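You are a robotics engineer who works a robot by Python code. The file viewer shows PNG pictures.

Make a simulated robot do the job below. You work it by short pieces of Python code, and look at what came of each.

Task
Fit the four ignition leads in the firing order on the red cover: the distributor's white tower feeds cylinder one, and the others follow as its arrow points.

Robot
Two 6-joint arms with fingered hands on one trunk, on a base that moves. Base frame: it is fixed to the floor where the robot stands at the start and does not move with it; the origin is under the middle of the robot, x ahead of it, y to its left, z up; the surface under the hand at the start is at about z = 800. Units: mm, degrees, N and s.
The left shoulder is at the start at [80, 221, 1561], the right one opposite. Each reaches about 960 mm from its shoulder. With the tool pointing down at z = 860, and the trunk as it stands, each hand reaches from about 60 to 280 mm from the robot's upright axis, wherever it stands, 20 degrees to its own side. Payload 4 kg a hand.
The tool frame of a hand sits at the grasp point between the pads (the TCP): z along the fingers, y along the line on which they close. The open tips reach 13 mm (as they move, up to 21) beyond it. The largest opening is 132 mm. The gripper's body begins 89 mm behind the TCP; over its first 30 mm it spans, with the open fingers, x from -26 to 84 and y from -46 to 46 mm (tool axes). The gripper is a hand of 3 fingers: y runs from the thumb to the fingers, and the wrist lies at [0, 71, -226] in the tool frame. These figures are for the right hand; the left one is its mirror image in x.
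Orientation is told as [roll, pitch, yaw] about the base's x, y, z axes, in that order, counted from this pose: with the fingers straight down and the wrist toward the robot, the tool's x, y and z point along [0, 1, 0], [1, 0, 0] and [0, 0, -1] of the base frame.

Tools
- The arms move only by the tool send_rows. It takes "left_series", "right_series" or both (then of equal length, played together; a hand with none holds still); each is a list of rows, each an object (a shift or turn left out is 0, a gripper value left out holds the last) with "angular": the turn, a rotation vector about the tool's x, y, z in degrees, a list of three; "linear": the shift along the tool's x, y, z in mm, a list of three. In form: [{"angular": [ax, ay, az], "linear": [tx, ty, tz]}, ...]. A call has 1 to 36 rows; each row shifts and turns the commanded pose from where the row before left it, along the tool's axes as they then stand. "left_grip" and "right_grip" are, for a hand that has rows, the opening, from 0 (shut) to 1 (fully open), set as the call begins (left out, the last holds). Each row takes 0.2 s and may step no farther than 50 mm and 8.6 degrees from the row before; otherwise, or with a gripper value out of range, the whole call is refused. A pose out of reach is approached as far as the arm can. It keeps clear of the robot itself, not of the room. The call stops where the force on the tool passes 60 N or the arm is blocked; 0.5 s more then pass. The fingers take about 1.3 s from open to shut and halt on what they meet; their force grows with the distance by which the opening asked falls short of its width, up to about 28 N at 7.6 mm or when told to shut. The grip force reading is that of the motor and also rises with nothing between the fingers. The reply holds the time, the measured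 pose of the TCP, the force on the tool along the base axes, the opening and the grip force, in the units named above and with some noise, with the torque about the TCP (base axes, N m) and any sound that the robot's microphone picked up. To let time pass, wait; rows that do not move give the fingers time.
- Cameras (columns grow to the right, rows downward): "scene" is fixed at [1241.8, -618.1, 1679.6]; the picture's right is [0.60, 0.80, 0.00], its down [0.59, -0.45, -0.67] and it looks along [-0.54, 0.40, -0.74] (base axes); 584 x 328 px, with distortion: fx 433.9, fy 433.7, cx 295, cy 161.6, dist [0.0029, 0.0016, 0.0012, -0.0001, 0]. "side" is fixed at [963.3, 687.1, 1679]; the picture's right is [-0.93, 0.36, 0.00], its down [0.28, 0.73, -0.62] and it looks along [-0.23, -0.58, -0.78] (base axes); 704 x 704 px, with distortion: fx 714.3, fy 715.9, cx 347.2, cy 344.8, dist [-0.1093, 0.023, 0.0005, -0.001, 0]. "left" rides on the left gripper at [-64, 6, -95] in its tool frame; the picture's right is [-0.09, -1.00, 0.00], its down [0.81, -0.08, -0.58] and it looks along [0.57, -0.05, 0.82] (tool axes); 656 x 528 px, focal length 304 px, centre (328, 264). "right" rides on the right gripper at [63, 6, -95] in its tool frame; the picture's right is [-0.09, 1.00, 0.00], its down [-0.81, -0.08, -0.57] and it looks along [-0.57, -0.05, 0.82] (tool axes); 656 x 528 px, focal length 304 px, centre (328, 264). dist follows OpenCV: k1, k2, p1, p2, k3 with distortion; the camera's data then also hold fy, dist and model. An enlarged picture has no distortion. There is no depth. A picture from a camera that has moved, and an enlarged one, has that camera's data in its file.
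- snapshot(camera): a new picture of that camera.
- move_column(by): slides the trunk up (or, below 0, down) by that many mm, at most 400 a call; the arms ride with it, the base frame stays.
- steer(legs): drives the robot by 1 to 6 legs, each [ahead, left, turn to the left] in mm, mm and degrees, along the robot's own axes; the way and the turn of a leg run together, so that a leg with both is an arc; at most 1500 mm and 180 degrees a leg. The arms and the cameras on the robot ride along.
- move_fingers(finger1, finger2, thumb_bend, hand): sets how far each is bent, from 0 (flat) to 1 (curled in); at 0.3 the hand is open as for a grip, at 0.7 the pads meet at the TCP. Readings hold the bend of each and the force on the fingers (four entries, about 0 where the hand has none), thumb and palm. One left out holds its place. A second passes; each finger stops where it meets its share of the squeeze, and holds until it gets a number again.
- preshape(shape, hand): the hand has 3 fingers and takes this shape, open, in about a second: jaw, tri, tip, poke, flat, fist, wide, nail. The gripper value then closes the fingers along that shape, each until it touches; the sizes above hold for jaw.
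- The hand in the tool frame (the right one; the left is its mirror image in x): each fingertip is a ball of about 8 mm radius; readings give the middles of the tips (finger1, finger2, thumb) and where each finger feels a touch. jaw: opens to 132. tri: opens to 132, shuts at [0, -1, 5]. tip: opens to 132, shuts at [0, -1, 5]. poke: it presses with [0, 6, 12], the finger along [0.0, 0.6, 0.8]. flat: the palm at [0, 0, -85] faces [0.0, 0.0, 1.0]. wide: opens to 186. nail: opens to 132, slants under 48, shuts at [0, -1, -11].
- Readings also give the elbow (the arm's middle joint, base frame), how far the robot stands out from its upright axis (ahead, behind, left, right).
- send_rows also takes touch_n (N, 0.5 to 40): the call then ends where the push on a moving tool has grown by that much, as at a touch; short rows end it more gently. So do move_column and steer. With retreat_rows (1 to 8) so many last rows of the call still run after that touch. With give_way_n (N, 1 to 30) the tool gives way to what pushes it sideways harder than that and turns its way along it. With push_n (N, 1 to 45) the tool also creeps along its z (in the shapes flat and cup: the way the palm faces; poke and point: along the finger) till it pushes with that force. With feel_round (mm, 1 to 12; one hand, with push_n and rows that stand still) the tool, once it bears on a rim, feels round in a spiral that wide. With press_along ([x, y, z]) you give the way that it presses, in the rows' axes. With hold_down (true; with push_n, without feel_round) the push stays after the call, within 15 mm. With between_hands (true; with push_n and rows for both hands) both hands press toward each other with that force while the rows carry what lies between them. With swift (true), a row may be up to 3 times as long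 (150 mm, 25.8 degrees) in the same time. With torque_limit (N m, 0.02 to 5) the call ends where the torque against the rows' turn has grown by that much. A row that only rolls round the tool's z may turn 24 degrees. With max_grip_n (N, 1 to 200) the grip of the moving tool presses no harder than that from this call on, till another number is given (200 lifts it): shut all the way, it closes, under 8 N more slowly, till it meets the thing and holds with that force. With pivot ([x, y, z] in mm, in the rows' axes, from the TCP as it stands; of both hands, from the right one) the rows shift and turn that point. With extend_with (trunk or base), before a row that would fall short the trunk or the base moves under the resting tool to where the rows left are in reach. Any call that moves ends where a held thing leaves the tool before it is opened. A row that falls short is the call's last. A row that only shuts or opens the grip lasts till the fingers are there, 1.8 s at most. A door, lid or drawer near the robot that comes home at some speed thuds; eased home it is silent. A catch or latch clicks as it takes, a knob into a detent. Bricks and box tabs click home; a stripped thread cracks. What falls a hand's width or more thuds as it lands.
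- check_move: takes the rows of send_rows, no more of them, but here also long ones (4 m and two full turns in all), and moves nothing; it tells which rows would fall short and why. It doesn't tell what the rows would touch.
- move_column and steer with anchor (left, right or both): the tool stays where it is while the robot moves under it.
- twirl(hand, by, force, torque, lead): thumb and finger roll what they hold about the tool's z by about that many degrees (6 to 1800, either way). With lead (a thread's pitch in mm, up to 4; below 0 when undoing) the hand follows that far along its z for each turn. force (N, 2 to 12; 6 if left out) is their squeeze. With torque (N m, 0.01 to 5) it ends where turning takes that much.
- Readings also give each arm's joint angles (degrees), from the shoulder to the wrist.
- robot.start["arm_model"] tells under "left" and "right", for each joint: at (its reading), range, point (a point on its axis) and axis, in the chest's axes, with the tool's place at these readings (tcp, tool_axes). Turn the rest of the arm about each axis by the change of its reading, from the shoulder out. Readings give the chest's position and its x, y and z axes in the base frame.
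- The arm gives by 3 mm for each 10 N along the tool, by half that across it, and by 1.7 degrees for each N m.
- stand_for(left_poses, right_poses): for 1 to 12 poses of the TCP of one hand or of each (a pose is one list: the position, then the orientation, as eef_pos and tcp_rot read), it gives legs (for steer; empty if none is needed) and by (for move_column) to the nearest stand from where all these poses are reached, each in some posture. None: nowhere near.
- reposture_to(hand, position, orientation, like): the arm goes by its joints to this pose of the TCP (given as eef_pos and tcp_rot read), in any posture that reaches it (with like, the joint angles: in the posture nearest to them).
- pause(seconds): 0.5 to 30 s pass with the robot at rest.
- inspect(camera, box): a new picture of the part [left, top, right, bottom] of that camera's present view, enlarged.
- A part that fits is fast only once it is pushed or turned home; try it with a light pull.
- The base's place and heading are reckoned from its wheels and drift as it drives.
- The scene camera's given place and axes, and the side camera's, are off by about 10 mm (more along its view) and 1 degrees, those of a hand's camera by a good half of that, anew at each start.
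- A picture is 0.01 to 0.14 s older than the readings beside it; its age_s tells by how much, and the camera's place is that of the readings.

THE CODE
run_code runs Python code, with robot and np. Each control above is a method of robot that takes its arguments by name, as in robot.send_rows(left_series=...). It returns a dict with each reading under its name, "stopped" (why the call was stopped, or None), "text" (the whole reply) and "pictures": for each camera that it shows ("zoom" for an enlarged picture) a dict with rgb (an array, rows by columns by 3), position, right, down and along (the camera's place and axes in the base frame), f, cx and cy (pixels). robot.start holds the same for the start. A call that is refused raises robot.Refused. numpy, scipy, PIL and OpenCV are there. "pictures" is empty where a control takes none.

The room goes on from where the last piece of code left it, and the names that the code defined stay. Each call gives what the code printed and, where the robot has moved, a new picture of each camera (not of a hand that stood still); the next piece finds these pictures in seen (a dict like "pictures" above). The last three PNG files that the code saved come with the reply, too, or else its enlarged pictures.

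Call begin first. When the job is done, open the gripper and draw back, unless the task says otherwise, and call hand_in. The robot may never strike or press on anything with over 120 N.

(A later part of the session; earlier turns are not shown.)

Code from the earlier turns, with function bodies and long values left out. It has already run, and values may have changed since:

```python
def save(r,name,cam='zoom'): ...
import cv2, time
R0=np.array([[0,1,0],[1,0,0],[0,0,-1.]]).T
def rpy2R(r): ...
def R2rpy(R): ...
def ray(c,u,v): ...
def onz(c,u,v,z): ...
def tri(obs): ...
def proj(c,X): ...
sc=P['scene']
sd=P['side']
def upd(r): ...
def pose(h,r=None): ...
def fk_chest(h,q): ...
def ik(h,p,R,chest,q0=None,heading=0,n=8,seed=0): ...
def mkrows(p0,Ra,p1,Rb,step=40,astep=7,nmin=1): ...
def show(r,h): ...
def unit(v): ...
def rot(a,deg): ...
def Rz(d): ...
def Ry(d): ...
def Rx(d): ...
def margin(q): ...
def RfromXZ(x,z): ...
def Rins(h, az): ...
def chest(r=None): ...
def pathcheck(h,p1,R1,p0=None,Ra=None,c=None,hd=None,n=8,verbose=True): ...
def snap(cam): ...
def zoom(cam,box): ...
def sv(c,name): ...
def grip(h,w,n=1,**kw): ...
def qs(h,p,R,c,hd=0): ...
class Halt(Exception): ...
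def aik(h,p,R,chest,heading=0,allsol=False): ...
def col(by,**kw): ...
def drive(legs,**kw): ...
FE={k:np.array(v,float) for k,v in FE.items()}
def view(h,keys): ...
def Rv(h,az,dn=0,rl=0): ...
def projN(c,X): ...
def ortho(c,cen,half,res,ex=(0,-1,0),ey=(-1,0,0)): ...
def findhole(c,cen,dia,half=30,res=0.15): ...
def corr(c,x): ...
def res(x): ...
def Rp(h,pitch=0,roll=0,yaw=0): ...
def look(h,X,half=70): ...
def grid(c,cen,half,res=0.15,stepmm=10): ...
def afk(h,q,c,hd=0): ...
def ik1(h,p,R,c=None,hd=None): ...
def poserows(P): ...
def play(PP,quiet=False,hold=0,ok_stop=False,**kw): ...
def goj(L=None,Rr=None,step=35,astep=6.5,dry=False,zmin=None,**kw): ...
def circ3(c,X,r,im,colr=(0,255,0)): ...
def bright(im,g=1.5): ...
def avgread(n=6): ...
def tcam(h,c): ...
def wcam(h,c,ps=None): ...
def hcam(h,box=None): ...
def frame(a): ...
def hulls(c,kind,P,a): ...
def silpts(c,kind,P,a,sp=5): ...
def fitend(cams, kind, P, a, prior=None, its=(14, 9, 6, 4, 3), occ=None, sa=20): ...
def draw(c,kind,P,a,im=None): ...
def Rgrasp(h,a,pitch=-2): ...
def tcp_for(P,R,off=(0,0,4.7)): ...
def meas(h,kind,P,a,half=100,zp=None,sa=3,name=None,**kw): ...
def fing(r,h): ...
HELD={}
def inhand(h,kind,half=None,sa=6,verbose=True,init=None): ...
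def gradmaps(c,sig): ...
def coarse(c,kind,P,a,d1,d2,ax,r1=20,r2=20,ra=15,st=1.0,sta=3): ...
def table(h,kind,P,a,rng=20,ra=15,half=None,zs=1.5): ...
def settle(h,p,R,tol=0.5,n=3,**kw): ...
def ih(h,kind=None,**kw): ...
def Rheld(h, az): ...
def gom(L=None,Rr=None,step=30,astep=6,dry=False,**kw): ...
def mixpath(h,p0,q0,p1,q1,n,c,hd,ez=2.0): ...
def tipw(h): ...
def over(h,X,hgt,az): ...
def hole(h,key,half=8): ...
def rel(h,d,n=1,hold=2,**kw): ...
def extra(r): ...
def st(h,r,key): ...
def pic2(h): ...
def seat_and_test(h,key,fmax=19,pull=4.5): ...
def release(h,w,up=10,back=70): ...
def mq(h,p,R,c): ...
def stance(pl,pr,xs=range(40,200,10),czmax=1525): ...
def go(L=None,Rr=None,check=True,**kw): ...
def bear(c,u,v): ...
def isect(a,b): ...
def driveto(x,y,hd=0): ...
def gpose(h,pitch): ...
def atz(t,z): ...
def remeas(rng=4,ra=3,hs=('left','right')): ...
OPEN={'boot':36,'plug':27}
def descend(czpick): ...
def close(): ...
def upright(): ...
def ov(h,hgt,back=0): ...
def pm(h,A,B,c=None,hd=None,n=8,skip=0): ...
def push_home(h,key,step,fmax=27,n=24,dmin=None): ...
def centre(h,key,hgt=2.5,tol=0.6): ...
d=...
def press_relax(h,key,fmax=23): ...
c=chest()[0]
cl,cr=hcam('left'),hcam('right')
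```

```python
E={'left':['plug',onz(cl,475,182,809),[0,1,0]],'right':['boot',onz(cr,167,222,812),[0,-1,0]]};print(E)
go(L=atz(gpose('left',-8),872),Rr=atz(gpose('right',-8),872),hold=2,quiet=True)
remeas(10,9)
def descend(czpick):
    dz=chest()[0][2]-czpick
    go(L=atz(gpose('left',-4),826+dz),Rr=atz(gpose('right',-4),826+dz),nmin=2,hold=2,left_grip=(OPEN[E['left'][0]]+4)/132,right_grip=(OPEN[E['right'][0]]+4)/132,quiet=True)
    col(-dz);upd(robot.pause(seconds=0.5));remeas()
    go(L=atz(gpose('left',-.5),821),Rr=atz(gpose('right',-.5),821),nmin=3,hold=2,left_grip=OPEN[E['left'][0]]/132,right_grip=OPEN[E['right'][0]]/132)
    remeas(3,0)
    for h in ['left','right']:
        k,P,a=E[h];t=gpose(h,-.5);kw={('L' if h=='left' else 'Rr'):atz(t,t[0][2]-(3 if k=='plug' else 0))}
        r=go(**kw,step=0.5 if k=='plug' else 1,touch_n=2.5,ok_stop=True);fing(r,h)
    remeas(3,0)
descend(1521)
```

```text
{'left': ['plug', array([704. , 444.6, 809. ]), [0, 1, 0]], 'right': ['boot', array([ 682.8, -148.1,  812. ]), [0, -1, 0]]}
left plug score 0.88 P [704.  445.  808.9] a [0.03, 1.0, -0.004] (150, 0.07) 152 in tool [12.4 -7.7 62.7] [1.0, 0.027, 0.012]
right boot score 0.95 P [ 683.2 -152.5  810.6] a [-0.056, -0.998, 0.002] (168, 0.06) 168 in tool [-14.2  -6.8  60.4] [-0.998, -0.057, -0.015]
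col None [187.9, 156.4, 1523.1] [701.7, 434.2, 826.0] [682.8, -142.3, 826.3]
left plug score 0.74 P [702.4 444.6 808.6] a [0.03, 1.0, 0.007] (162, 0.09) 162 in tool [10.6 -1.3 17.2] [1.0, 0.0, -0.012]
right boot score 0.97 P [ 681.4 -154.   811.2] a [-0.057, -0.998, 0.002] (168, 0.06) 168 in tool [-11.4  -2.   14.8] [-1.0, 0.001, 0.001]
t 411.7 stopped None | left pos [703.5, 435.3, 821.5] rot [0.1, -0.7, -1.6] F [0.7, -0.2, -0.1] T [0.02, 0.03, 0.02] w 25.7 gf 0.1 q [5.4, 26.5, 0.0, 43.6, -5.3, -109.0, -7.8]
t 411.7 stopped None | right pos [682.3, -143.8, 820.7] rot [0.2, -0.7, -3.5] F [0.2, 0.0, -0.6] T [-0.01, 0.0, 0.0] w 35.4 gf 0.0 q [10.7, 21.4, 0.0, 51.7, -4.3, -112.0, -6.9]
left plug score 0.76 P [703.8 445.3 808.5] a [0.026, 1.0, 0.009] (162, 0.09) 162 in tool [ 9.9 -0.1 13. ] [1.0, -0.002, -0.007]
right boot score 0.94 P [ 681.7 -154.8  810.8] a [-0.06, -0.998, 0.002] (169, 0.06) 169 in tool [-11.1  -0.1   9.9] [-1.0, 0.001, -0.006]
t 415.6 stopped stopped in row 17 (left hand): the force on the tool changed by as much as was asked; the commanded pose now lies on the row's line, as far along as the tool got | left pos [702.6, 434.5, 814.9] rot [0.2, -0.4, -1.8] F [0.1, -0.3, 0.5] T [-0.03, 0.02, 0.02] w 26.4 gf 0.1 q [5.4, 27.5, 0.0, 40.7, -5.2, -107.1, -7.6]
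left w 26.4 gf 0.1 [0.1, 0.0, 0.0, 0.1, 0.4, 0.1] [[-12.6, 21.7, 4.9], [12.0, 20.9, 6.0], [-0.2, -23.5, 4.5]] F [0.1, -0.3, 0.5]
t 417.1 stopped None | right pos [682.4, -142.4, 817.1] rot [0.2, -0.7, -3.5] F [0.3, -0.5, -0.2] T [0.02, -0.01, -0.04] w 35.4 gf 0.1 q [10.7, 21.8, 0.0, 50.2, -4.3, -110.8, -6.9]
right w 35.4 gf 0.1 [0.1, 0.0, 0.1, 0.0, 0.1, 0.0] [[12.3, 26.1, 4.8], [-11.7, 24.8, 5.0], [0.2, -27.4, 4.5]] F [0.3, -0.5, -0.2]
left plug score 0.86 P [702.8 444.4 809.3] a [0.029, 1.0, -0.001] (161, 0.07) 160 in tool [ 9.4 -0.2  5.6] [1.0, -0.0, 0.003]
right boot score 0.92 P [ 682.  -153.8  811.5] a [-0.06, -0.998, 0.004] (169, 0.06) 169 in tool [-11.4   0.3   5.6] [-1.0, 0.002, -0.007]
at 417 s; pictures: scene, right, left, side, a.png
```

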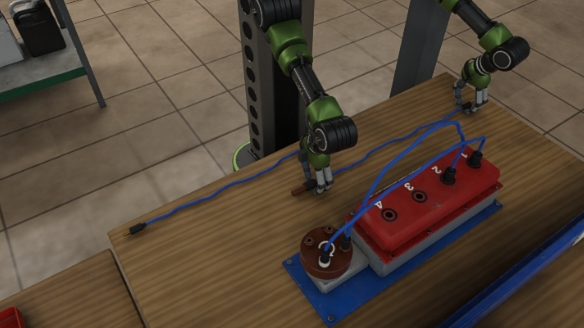

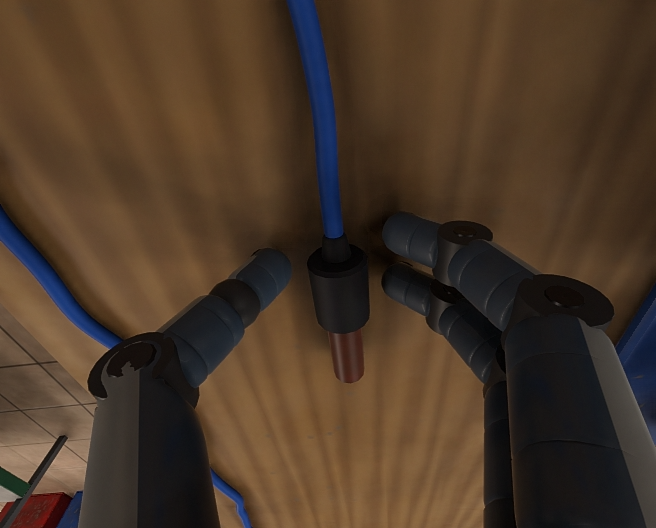

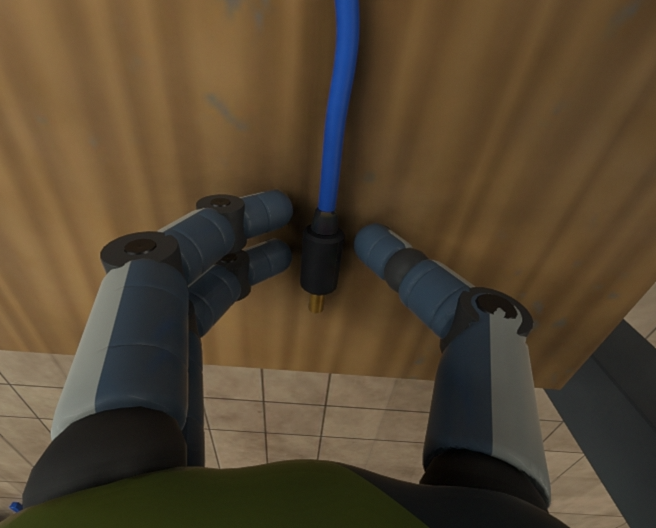

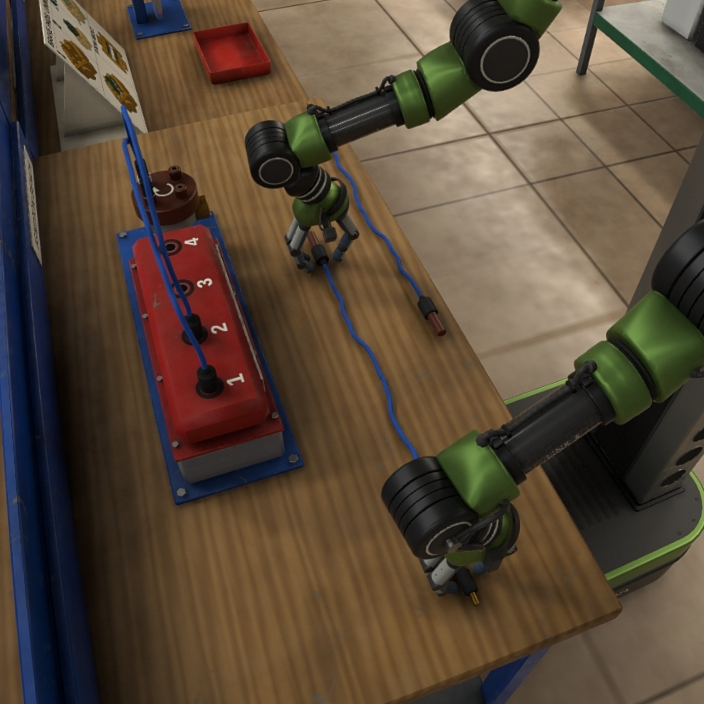

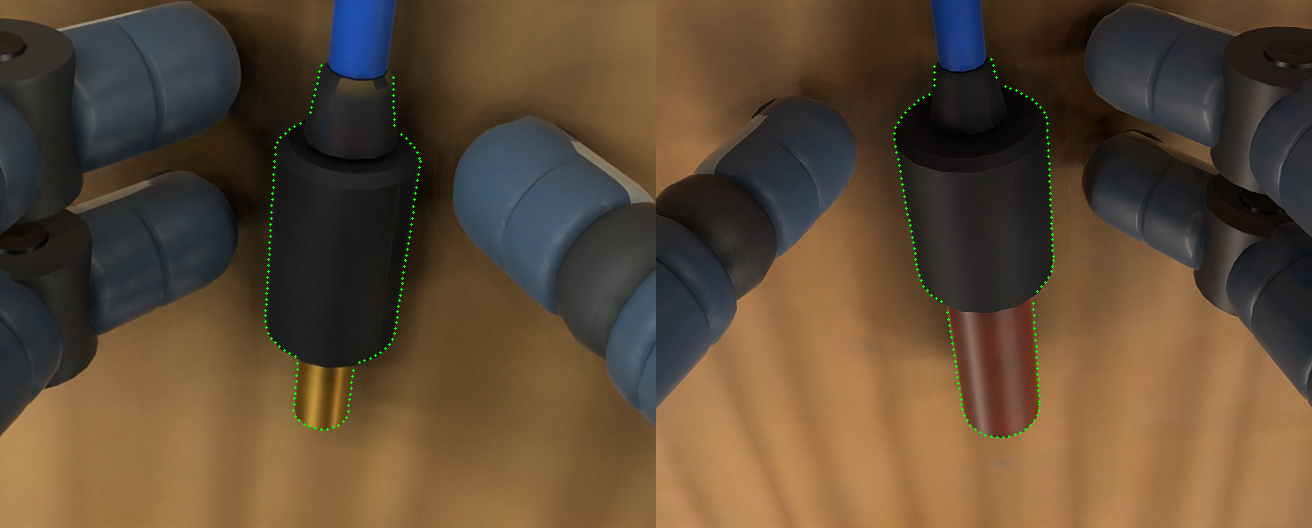

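```python
r=rel('right',[0,0,-1.4],2,touch_n=2.5);print(r['right_eef_pos'],r['stopped'])
GF={'boot':14,'plug':10}
close()
```

```text
[682.3, -142.5, 814.8] None
right w 16.4 gf 14.2 [5.3, 6.3, 0.0, 0.0, 14.0, 0.0] [[12.1, 8.4, 5.3], [-12.2, 15.2, 4.4], [-0.1, -19.3, 3.7]] F [0.3, -0.1, -0.1]
right boot in tool P [-11.5  -1.4   2.8] a [-1.0, -0.011, 0.017] tip [-67.5  -2.    3.7] (169, 0.07)
left w 11.9 gf 10.3 [3.5, 4.9, 0.1, 0.1, 8.8, 0.0] [[-12.4, 11.0, 4.4], [12.1, 13.9, 5.8], [-0.6, -14.6, 4.1]] F [-0.4, -0.3, -0.2]
left plug in tool P [10.2 -1.5  5.8] a [0.999, -0.037, 0.011] tip [41.2 -2.7  6.1] (106, 0.07)
col None [188.1, 157.0, 1531.5] [702.5, 433.9, 826.6] [682.9, -143.9, 827.3]
left w 11.9 gf 9.6 [3.4, 4.9, 0.0, 0.0, 8.8, 0.1] [[-12.4, 11.0, 4.4], [12.1, 13.9, 5.8], [-0.6, -14.6, 4.1]] F [-0.1, -0.9, 0.1]
right w 16.4 gf 13.7 [5.3, 6.3, 0.0, 0.1, 13.7, 0.0] [[12.1, 8.4, 5.3], [-12.2, 15.2, 4.4], [-0.1, -19.3, 3.7]] F [-0.3, 0.9, -0.2]
left plug in tool P [10.6 -1.6  6.2] a [0.999, -0.039, 0.0] tip [41.6 -2.8  6.2] (105, 0.08)
right boot in tool P [-11.5  -1.4   2.7] a [-1.0, -0.011, 0.011] tip [-67.5  -2.    3.4] (171, 0.07)
at 424 s; pictures: scene, right, left, side, a.png
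```

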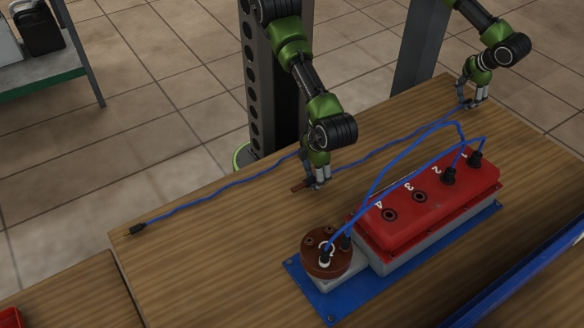

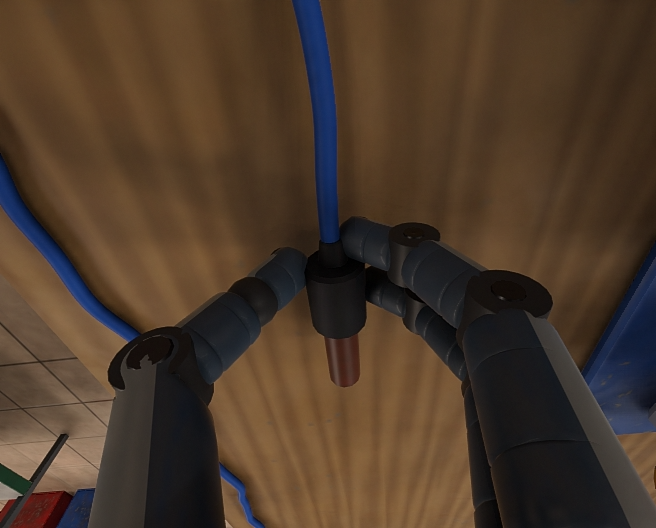

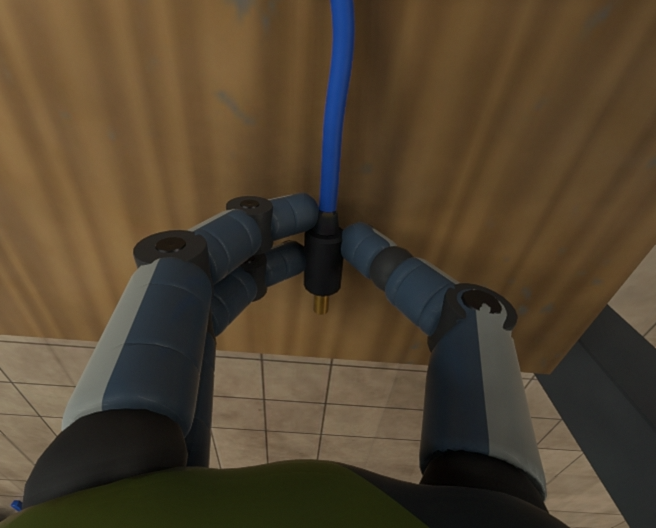

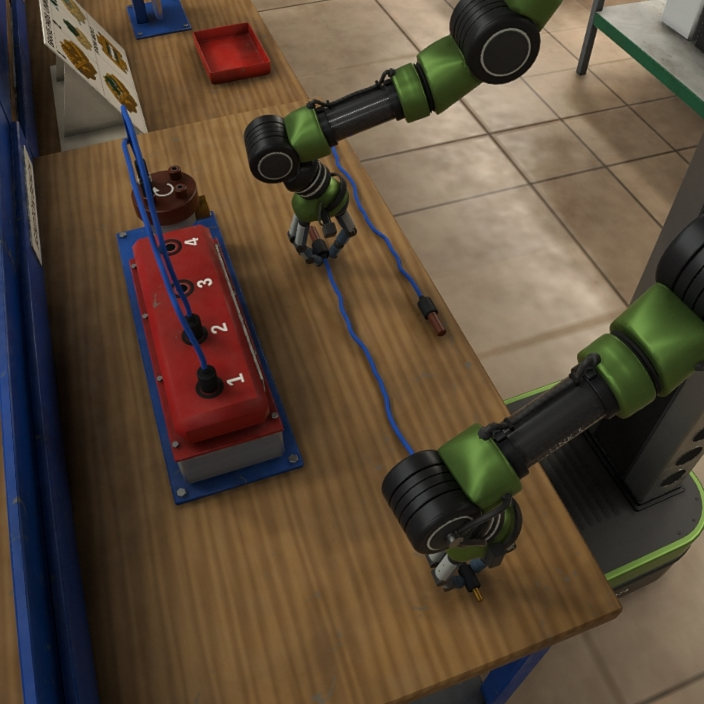

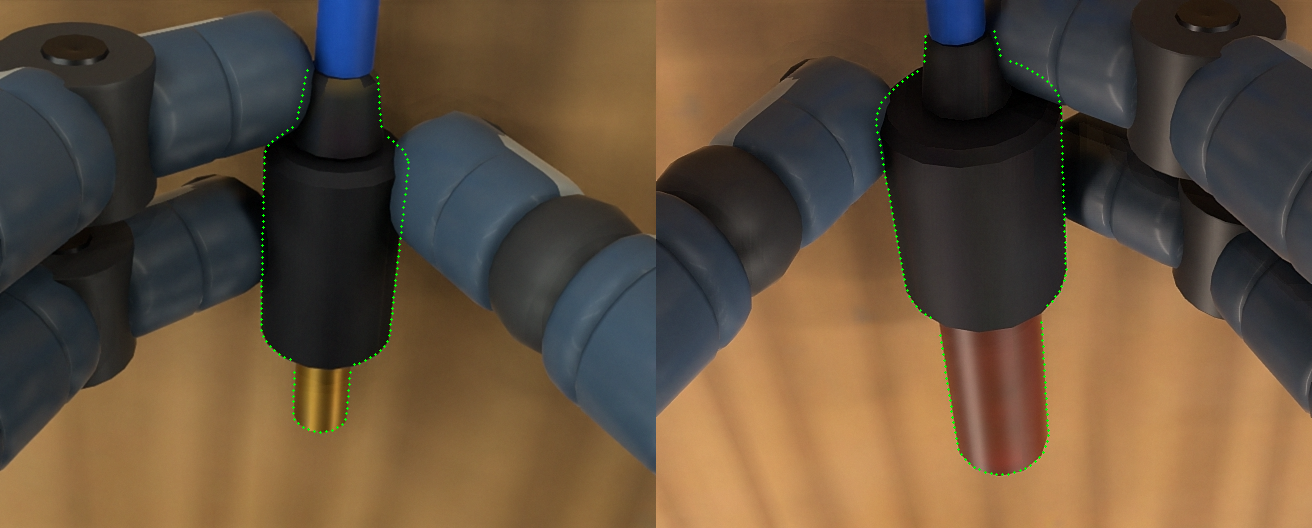

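```python
upright()
print('cart leg',onz(sc,103,107,0),onz(sd,580,73,0),'shelf',tri([(sc,87,73),(sd,594,17)]),onz(sd,690,85,400),onz(sc,0,101,400))
print('tables',onz(sc,108,250,800),onz(sc,0,298,800),onz(sd,300,95,800),onz(sd,243,0,800))
for by in [-400,-360,-320,-280]:
    c=np.array([188,by,1434.]);print(by,[ik1('left',*over('left',FE['tB'],0,az),c,0) for az in (0,-10)],ik1('right',[800,-650,1040],Rins('right',0),c,0))
```

```text
col None [188.8, 158.4, 1578.2] [704.7, 434.5, 873.2] [682.8, -142.5, 872.3]
t 432.5 stopped None | left pos [758.0, 373.5, 1135.7] rot [-89.8, -2.0, 89.9] F [-0.6, 0.9, 0.7] T [0.0, 0.01, -0.01] w 11.4 gf 10.4 q [13.2, -14.9, 0.0, 99.9, 91.9, -54.0, -6.6]
t 432.5 stopped None | right pos [756.2, -55.8, 1135.6] rot [89.2, -0.8, -89.7] F [-0.5, 1.0, -0.9] T [-0.06, -0.03, 0.02] w 16.5 gf 14.2 q [14.6, -15.9, 0.0, 100.8, 92.4, -54.3, -5.7]
left w 11.4 gf 10.4 [2.7, 5.0, 0.1, 0.0, 8.7, 0.0] [[-12.4, 11.0, 4.4], [12.1, 13.9, 5.8], [-0.6, -14.6, 4.1]] F [-0.6, 0.9, 0.7]
right w 16.5 gf 14.2 [4.3, 6.6, 0.0, 0.0, 13.8, 0.0] [[12.1, 8.4, 5.3], [-12.2, 15.2, 4.4], [-0.1, -19.3, 3.7]] F [-0.5, 1.0, -0.9]
left plug in tool P [10.4 -1.5  6.2] a [1.0, -0.025, -0.001] tip [41.4 -2.3  6.2] (97, 0.06)
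right boot in tool P [-11.3  -1.4   2.5] a [-1.0, -0.002, 0.003] tip [-67.3  -1.6   2.6] (159, 0.07)
cart leg [-994.1 -348.2    0. ] [-1070.6 -1638.7     0. ] shelf (array([ -24.8, -474. ,  929.2]), [51.8, 51.8]) [-916.8 -897.6  400. ] [-783.2 -770.   400. ]
tables [ 567.7 -650.   800. ] [ 542.3 -875.4  800. ] [ 547.3 -667.8  800. ] [  538.3 -1169.8   800. ]
-400 [array([ -0.9,   1.3,   0. ,  82.9,  95.7, -39.5,  -9.2]), array([  4.7,   4.1,   0. ,  79.7,  93.3, -55.1,  -8.1])] [ 17.8  -8.7   0.  102.7  87.5 -58.1   4.7]
-360 [array([ -6.8,   1.7,   0. ,  82.4,  97.3, -33.7, -10.4]), array([ -1. ,   3.9,   0. ,  79.9,  94.2, -49.4,  -8.6])] [ 24.2  -6.5   0.  100.6  88.1 -64.5   4.5]
-320 [array([-12.6,   2.8,   0. ,  81.1,  99.5, -28. , -12.3]), array([ -6.7,   4.3,   0. ,  79.4,  95.3, -43.8,  -9.3])] [ 30.1  -3.7   0.   97.7  88.6 -70.3   4.2]
-280 [array([-18.2,   4.5,   0. ,  79.1, 103.1, -22.7, -15.6]), array([-12.2,   5.4,   0. ,  78.1,  96.9, -38.3, -10.6])] [ 35.3  -0.4   0.   94.2  89.  -75.5   3.9]
at 433 s; pictures: scene, right, left, side, a.png
```

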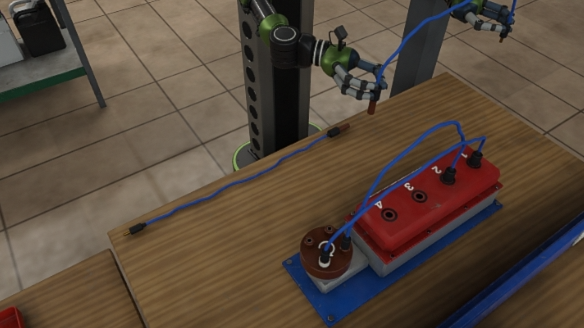

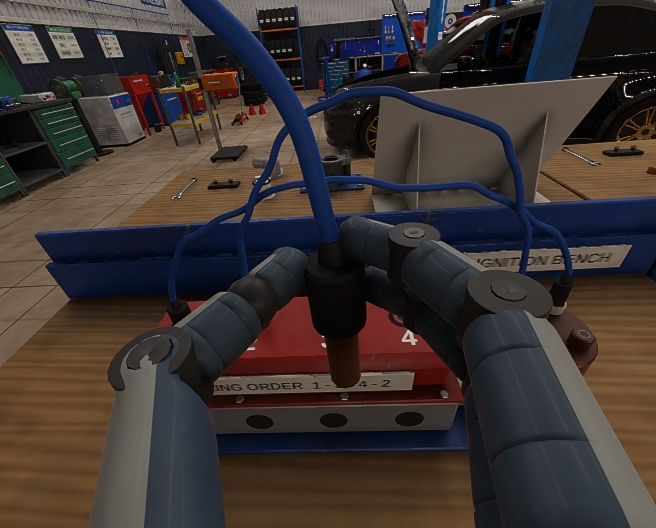

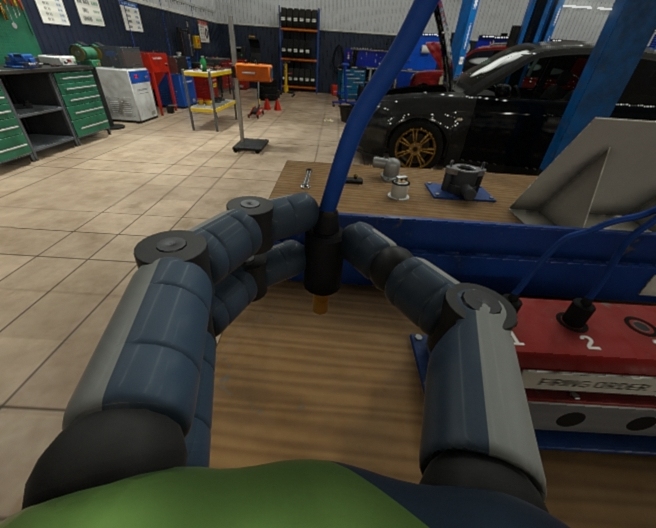

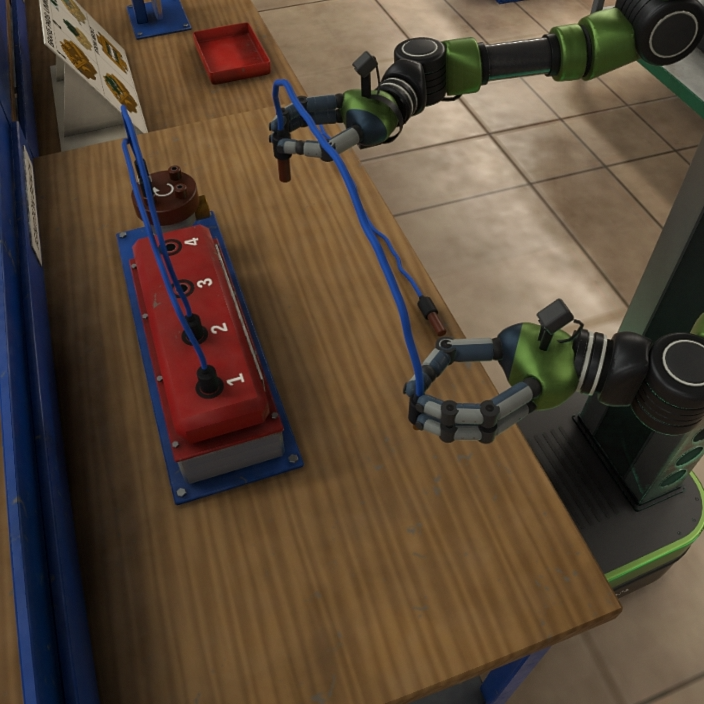

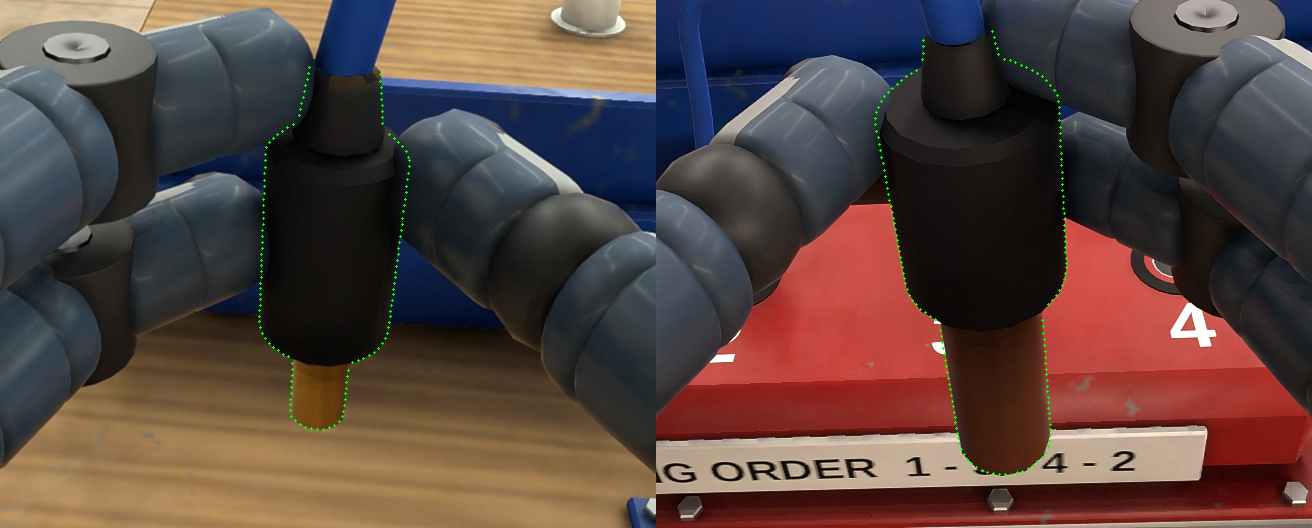

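```python
print('sign corner',onz(sd,147,132,800))
driveto(186,-355)
col(1434-chest()[0][2])
AZ={'left':-12,'right':15};KEY={'left':'tB','right':'c4'}
FE['tB'][2]=940.5
go(L=ov('left',30,100),Rr=([780,-610,1015],Rheld('right',0)),step=15,astep=3,quiet=True)
r=go(L=ov('left',22,0),step=10,hold=2,touch_n=5);fing(r,'left');fing(r,'right')
i0=ih('left')
X1,i1=hole('left','tB',14);sv(np.hstack([i0,i1]),'a.png');print(tipw('left'))
```

```text
sign corner [ 893.3 -657.2  800. ]
drive None [184.4, -355.0, 0.8] [757.1, -135.7, 1136.5] [758.9, -566.1, 1134.3]
col None [186.2, -354.0, 1433.7] [757.1, -134.0, 992.7] [758.4, -565.6, 992.7]
t 444.9 stopped None | left pos [871.9, -254.3, 1003.6] rot [-89.9, -1.7, 77.8] F [0.4, 0.9, -0.2] T [-0.01, 0.01, -0.03] w 11.4 gf 9.9 q [-1.8, 4.2, 0.0, 82.8, 91.1, -51.4, -4.2]
left w 11.4 gf 9.9 [3.1, 5.0, 0.0, 0.0, 8.6, 0.1] [[-12.4, 11.0, 4.4], [12.1, 13.9, 5.8], [-0.6, -14.6, 4.1]] F [0.4, 0.9, -0.2]
right w 16.5 gf 14.3 [4.8, 6.5, 0.1, 0.0, 13.7, 0.0] [[12.1, 8.4, 5.3], [-12.2, 15.2, 4.4], [-0.1, -19.3, 3.7]] F [-0.5, -0.7, -0.5]
left plug in tool P [11.2 -1.7  7.3] a [0.999, -0.031, -0.006] tip [42.2 -2.6  7.1] (101, 0.08)
tB seen at [ 878.9 -250.9  940.5] dia 10.67 prev [ 880.4 -257.1  940.5]
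(array([ 878.4, -257.1,  961.3]), array([-0.,  0., -1.]))
at 445 s; pictures: scene, right, left, side, a.png
```

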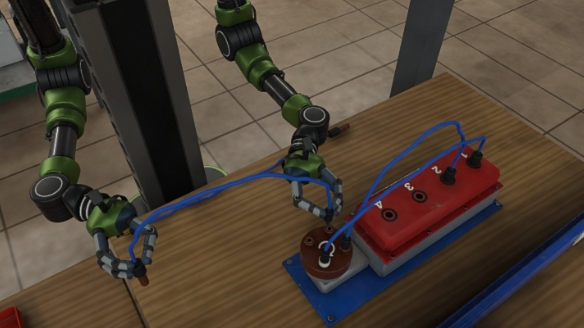

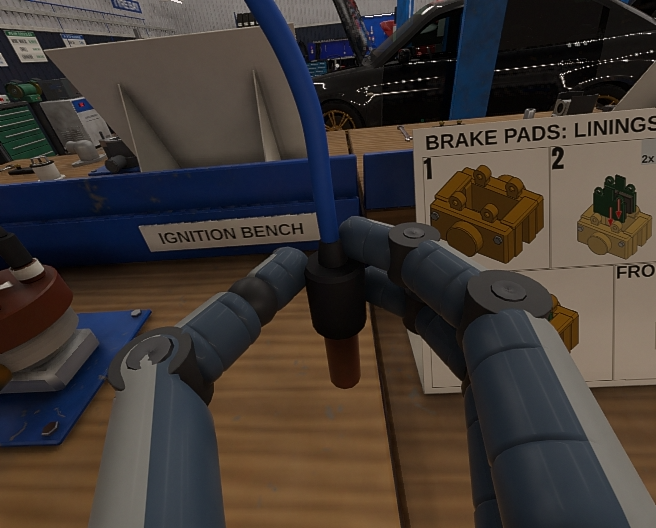

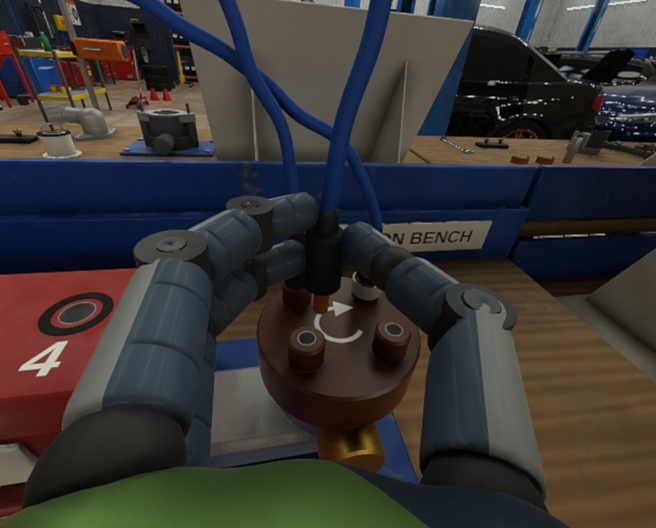

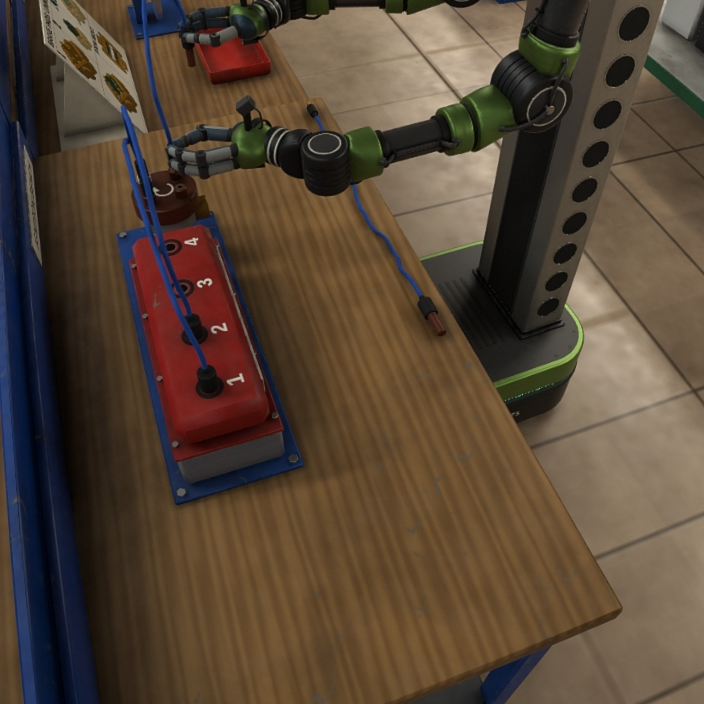

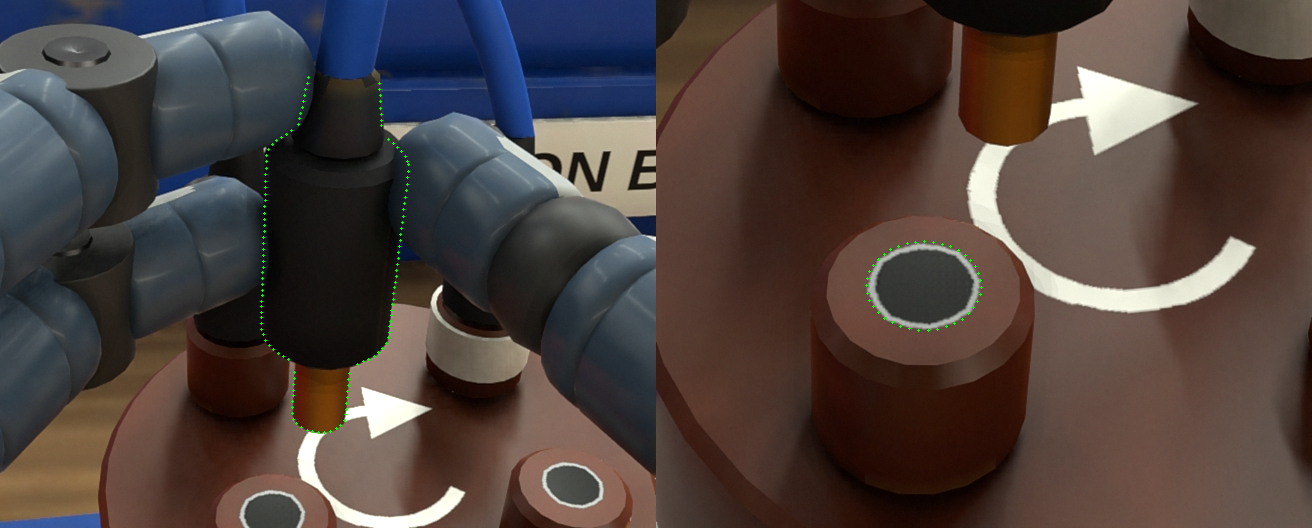

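```python
d=X1-FE['tB'];d[2]=0
for k in FE: FE[k]=FE[k]+d
go(L=ov('left',13,0),step=5,hold=2,touch_n=5,quiet=True)
Ps=[]
for i in range(3): ih('left');Ps.append(HELD['left'][0])
HELD['left']=(np.mean(Ps,0),HELD['left'][1],'plug')
X1,i1=hole('left','tB',6);FE['tB']=X1.copy()
go(L=ov('left',5,0),step=4,hold=1,touch_n=3,quiet=True);centre('left','tB',4)
sv(np.hstack([pic2('left'),cv2.resize(bright(zoom('scene',[306,205,354,253])['rgb']),(943,528))]),'a.png')
sv(bright(zoom('side',[150,150,210,210])['rgb']),'b.png')
```

```text
left plug in tool P [10.  -1.5  5.9] a [1.0, -0.031, -0.003] tip [41.  -2.5  5.8] (99, 0.07)
left plug in tool P [10.1 -1.5  6. ] a [1.0, -0.031, -0.003] tip [41.1 -2.5  5.9] (99, 0.06)
left plug in tool P [10.  -1.5  5.9] a [1.0, -0.031, -0.003] tip [41.  -2.5  5.8] (99, 0.06)
hole not found
Traceback (most recent call last):
  File "code78", line 8, in <module>
    X1,i1=hole('left','tB',6);FE['tB']=X1.copy()
                                       ^^^^^^^
AttributeError: 'NoneType' object has no attribute 'copy'
at 446 s; pictures: scene, left, side, 722_zoom.png, 723_zoom.png, 726_zoom.png
```

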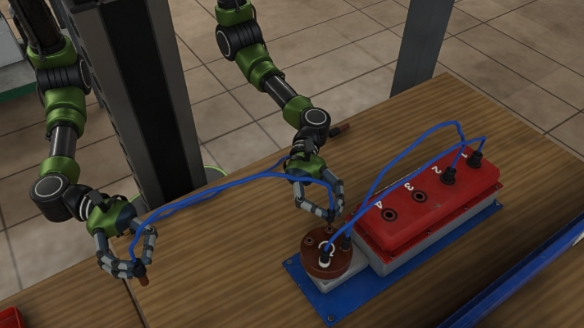

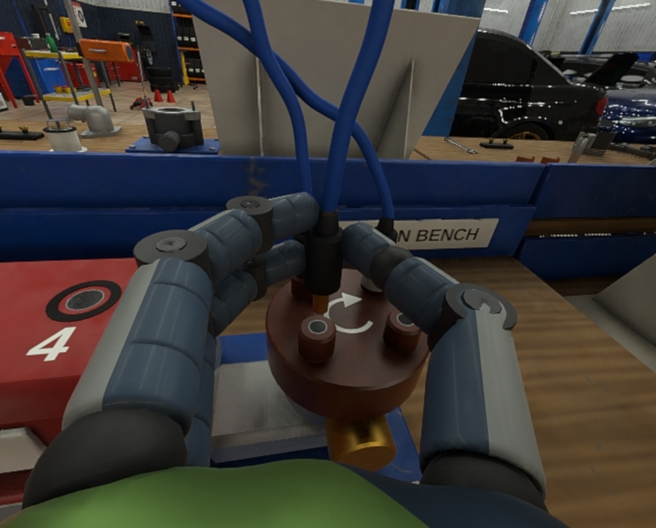

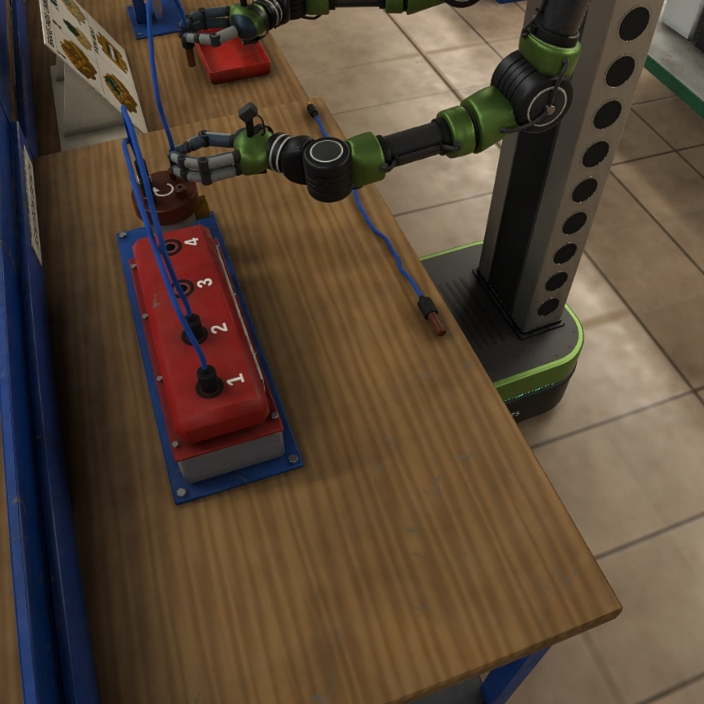

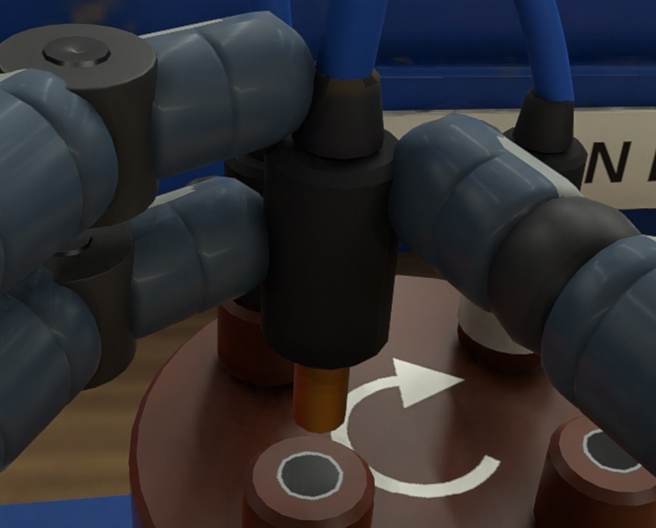

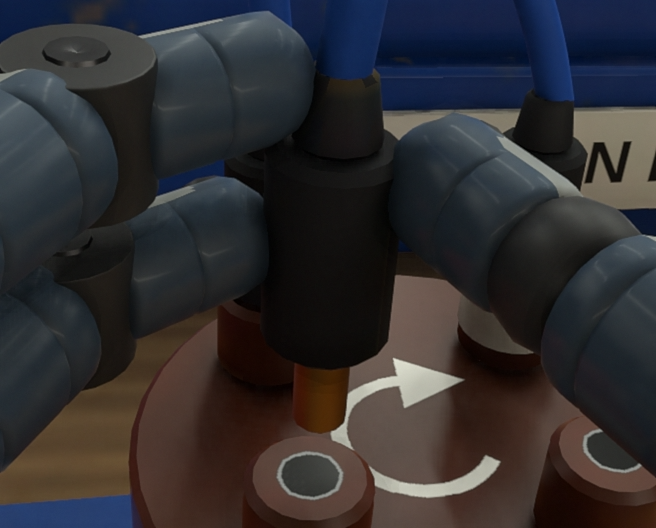

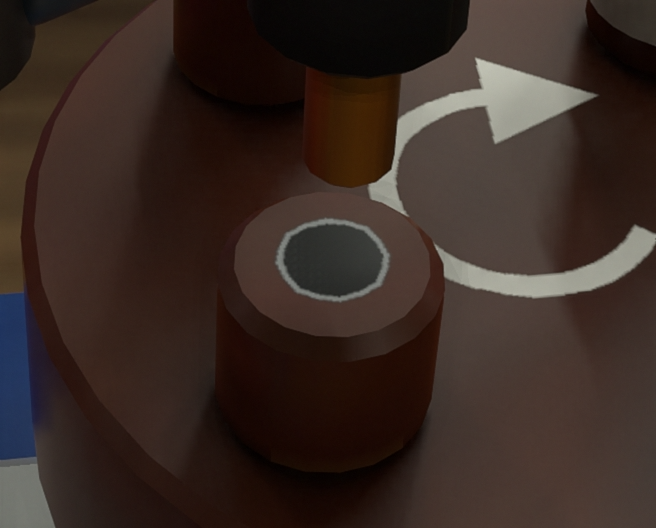

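```python
def findring(c,cen,dia,half=8,res=0.1):
    im,X=ortho(c,cen,half+dia/2+2,res);g=cv2.GaussianBlur(im.astype(np.float32).min(-1),(0,0),1.2);g=g-cv2.GaussianBlur(g,(0,0),8);best=None
    for dd in np.arange(dia-1.2,dia+1.2,0.1):
        n=int(dd/2/res)+6;yy,xx=np.mgrid[-n:n+1,-n:n+1];k=np.exp(-.5*((np.hypot(xx,yy)-dd/2/res)/1.2)**2).astype(np.float32);k/=k.sum()
        m=cv2.filter2D(np.clip(g,-25,25),-1,k,borderType=cv2.BORDER_CONSTANT);j=np.unravel_index(m.argmax(),m.shape)
        if best is None or m[j]>best[2]: best=(X[j].copy(),dd,m[j])
    return best
def hole(h,key,half=8):
    X=FE[key];c0=hcam(h);d=np.linalg.norm(X-c0['position']);dia=17.5 if key[0]=='c' else 9.7
    c=look(h,X,float(max(55,304*(dia/2+half+6)/d)));b=findring(c,X,dia,half);im=bright(c['rgb'])
    t=np.linspace(0,2*np.pi,40)[:,None]
    for u,v in projN(c,b[0]+b[1]/2*(np.cos(t)*[1,0,0]+np.sin(t)*[0,1,0])): cv2.circle(im,(int(round(u)),int(round(v))),1,(0,255,0),-1)
    print(key,'seen at',b[0],'ring %.2f score %.1f'%b[1:],'prev',X)
    if b[2]<8: sv(im,'bad.png');raise Halt('hole')
    return b[0],im
X1,i1=hole('left','tB',6);FE['tB']=X1.copy()
go(L=ov('left',5,0),step=4,hold=1,touch_n=3,quiet=True);centre('left','tB',4)
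sv(np.hstack([i1,pic2('left')]),'a.png');sv(bright(zoom('scene',[306,205,354,253])['rgb']),'c.png')
sv(bright(zoom('side',[150,150,210,210])['rgb']),'b.png')
```

```text
tB seen at [ 879.6 -251.7  940.5] ring 9.70 score 24.3 prev [ 878.9 -250.9  940.5]
tip-hole [-0.1  0.1  4. ] F [0.3 0.1 0. ] ff [2.9, 5.0, 8.7] w 11.4 []
at 451 s; pictures: scene, left, side, a.png, c.png, b.png
```

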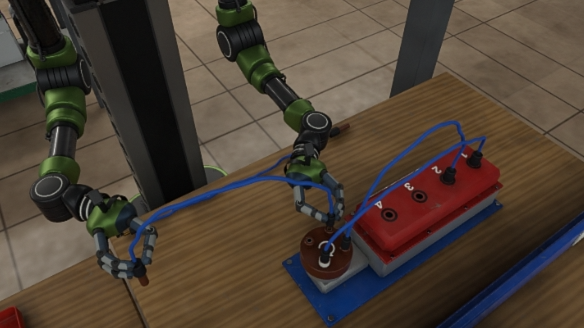

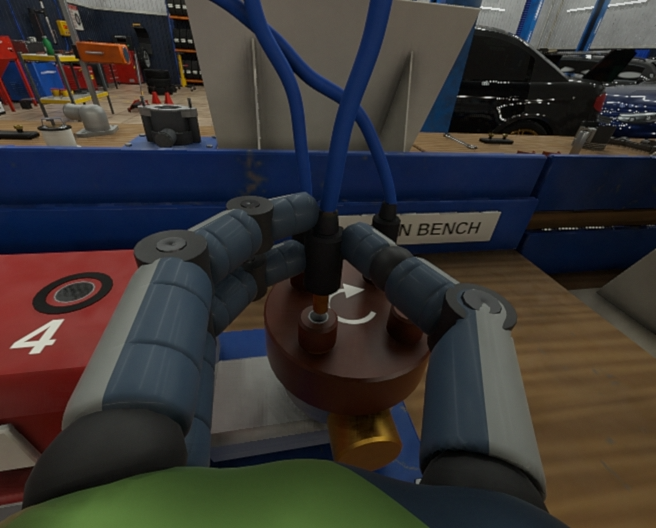

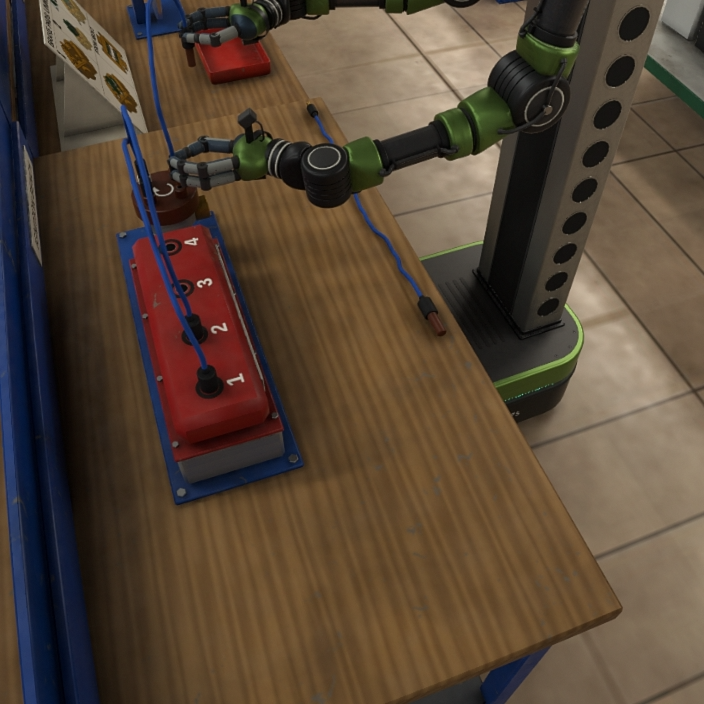

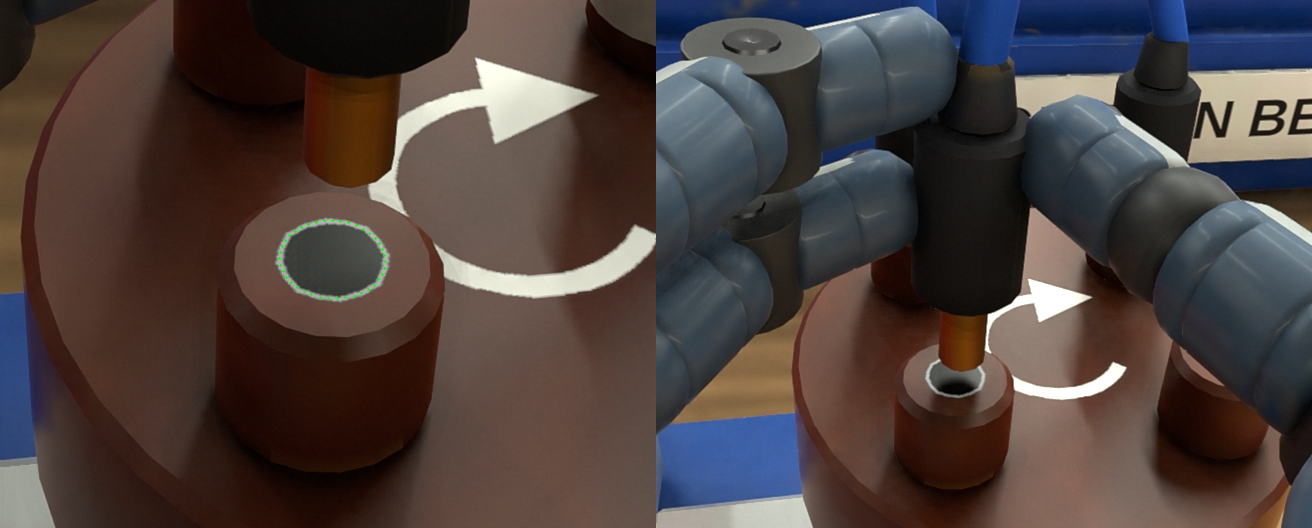

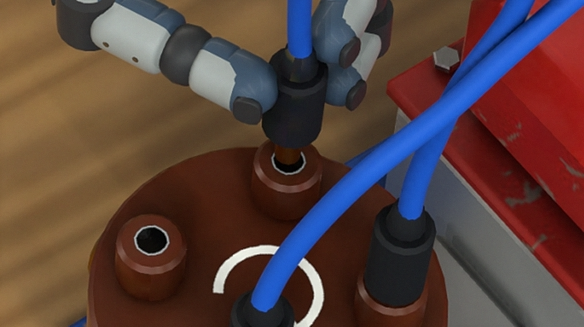

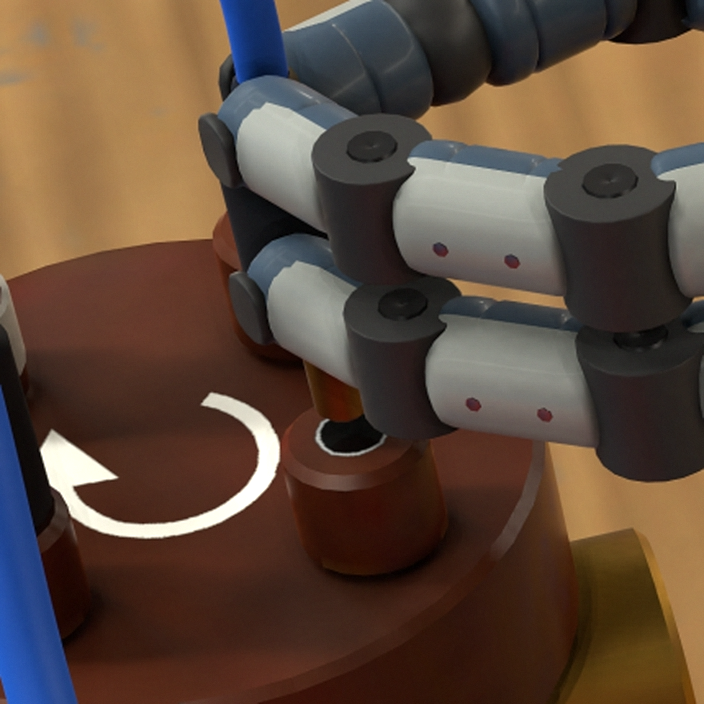

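```python
FE['tB']+=[0,0.6,0];centre('left','tB',2.0,0.5)
r=rel('left',[0,0,-6],5,touch_n=4);F,d=st('left',r,'tB')
for i in range(4):
    if r['stopped'] or np.linalg.norm(F)>3.8 or d[2]<-7: break
    r=rel('left',[0,0,-1.5],2,touch_n=4);F,d=st('left',r,'tB')
sv(pic2('left'),'a.png');sv(bright(zoom('scene',[306,205,354,253])['rgb']),'c.png')
```

```text
tip-hole [0.1 0.  2.4] F [ 0.  -0.2 -0.7] ff [3.1, 5.0, 8.6] w 11.4 []
tip-hole [-0.1 -0.3 -3. ] F [-0.1  0.1  0.6] ff [2.9, 5.3, 8.6] w 11.3 []
tip-hole [-1.2 -1.1 -3.9] F [-0.1  0.1  2.5] ff [3.0, 4.9, 8.9] w 11.3 []
tip-hole [ 0.5 -0.  -4.1] F [0.4 0.5 3.9] ff [2.9, 5.2, 8.7] w 11.3 []
at 455 s; pictures: scene, left, side, a.png, c.png
```

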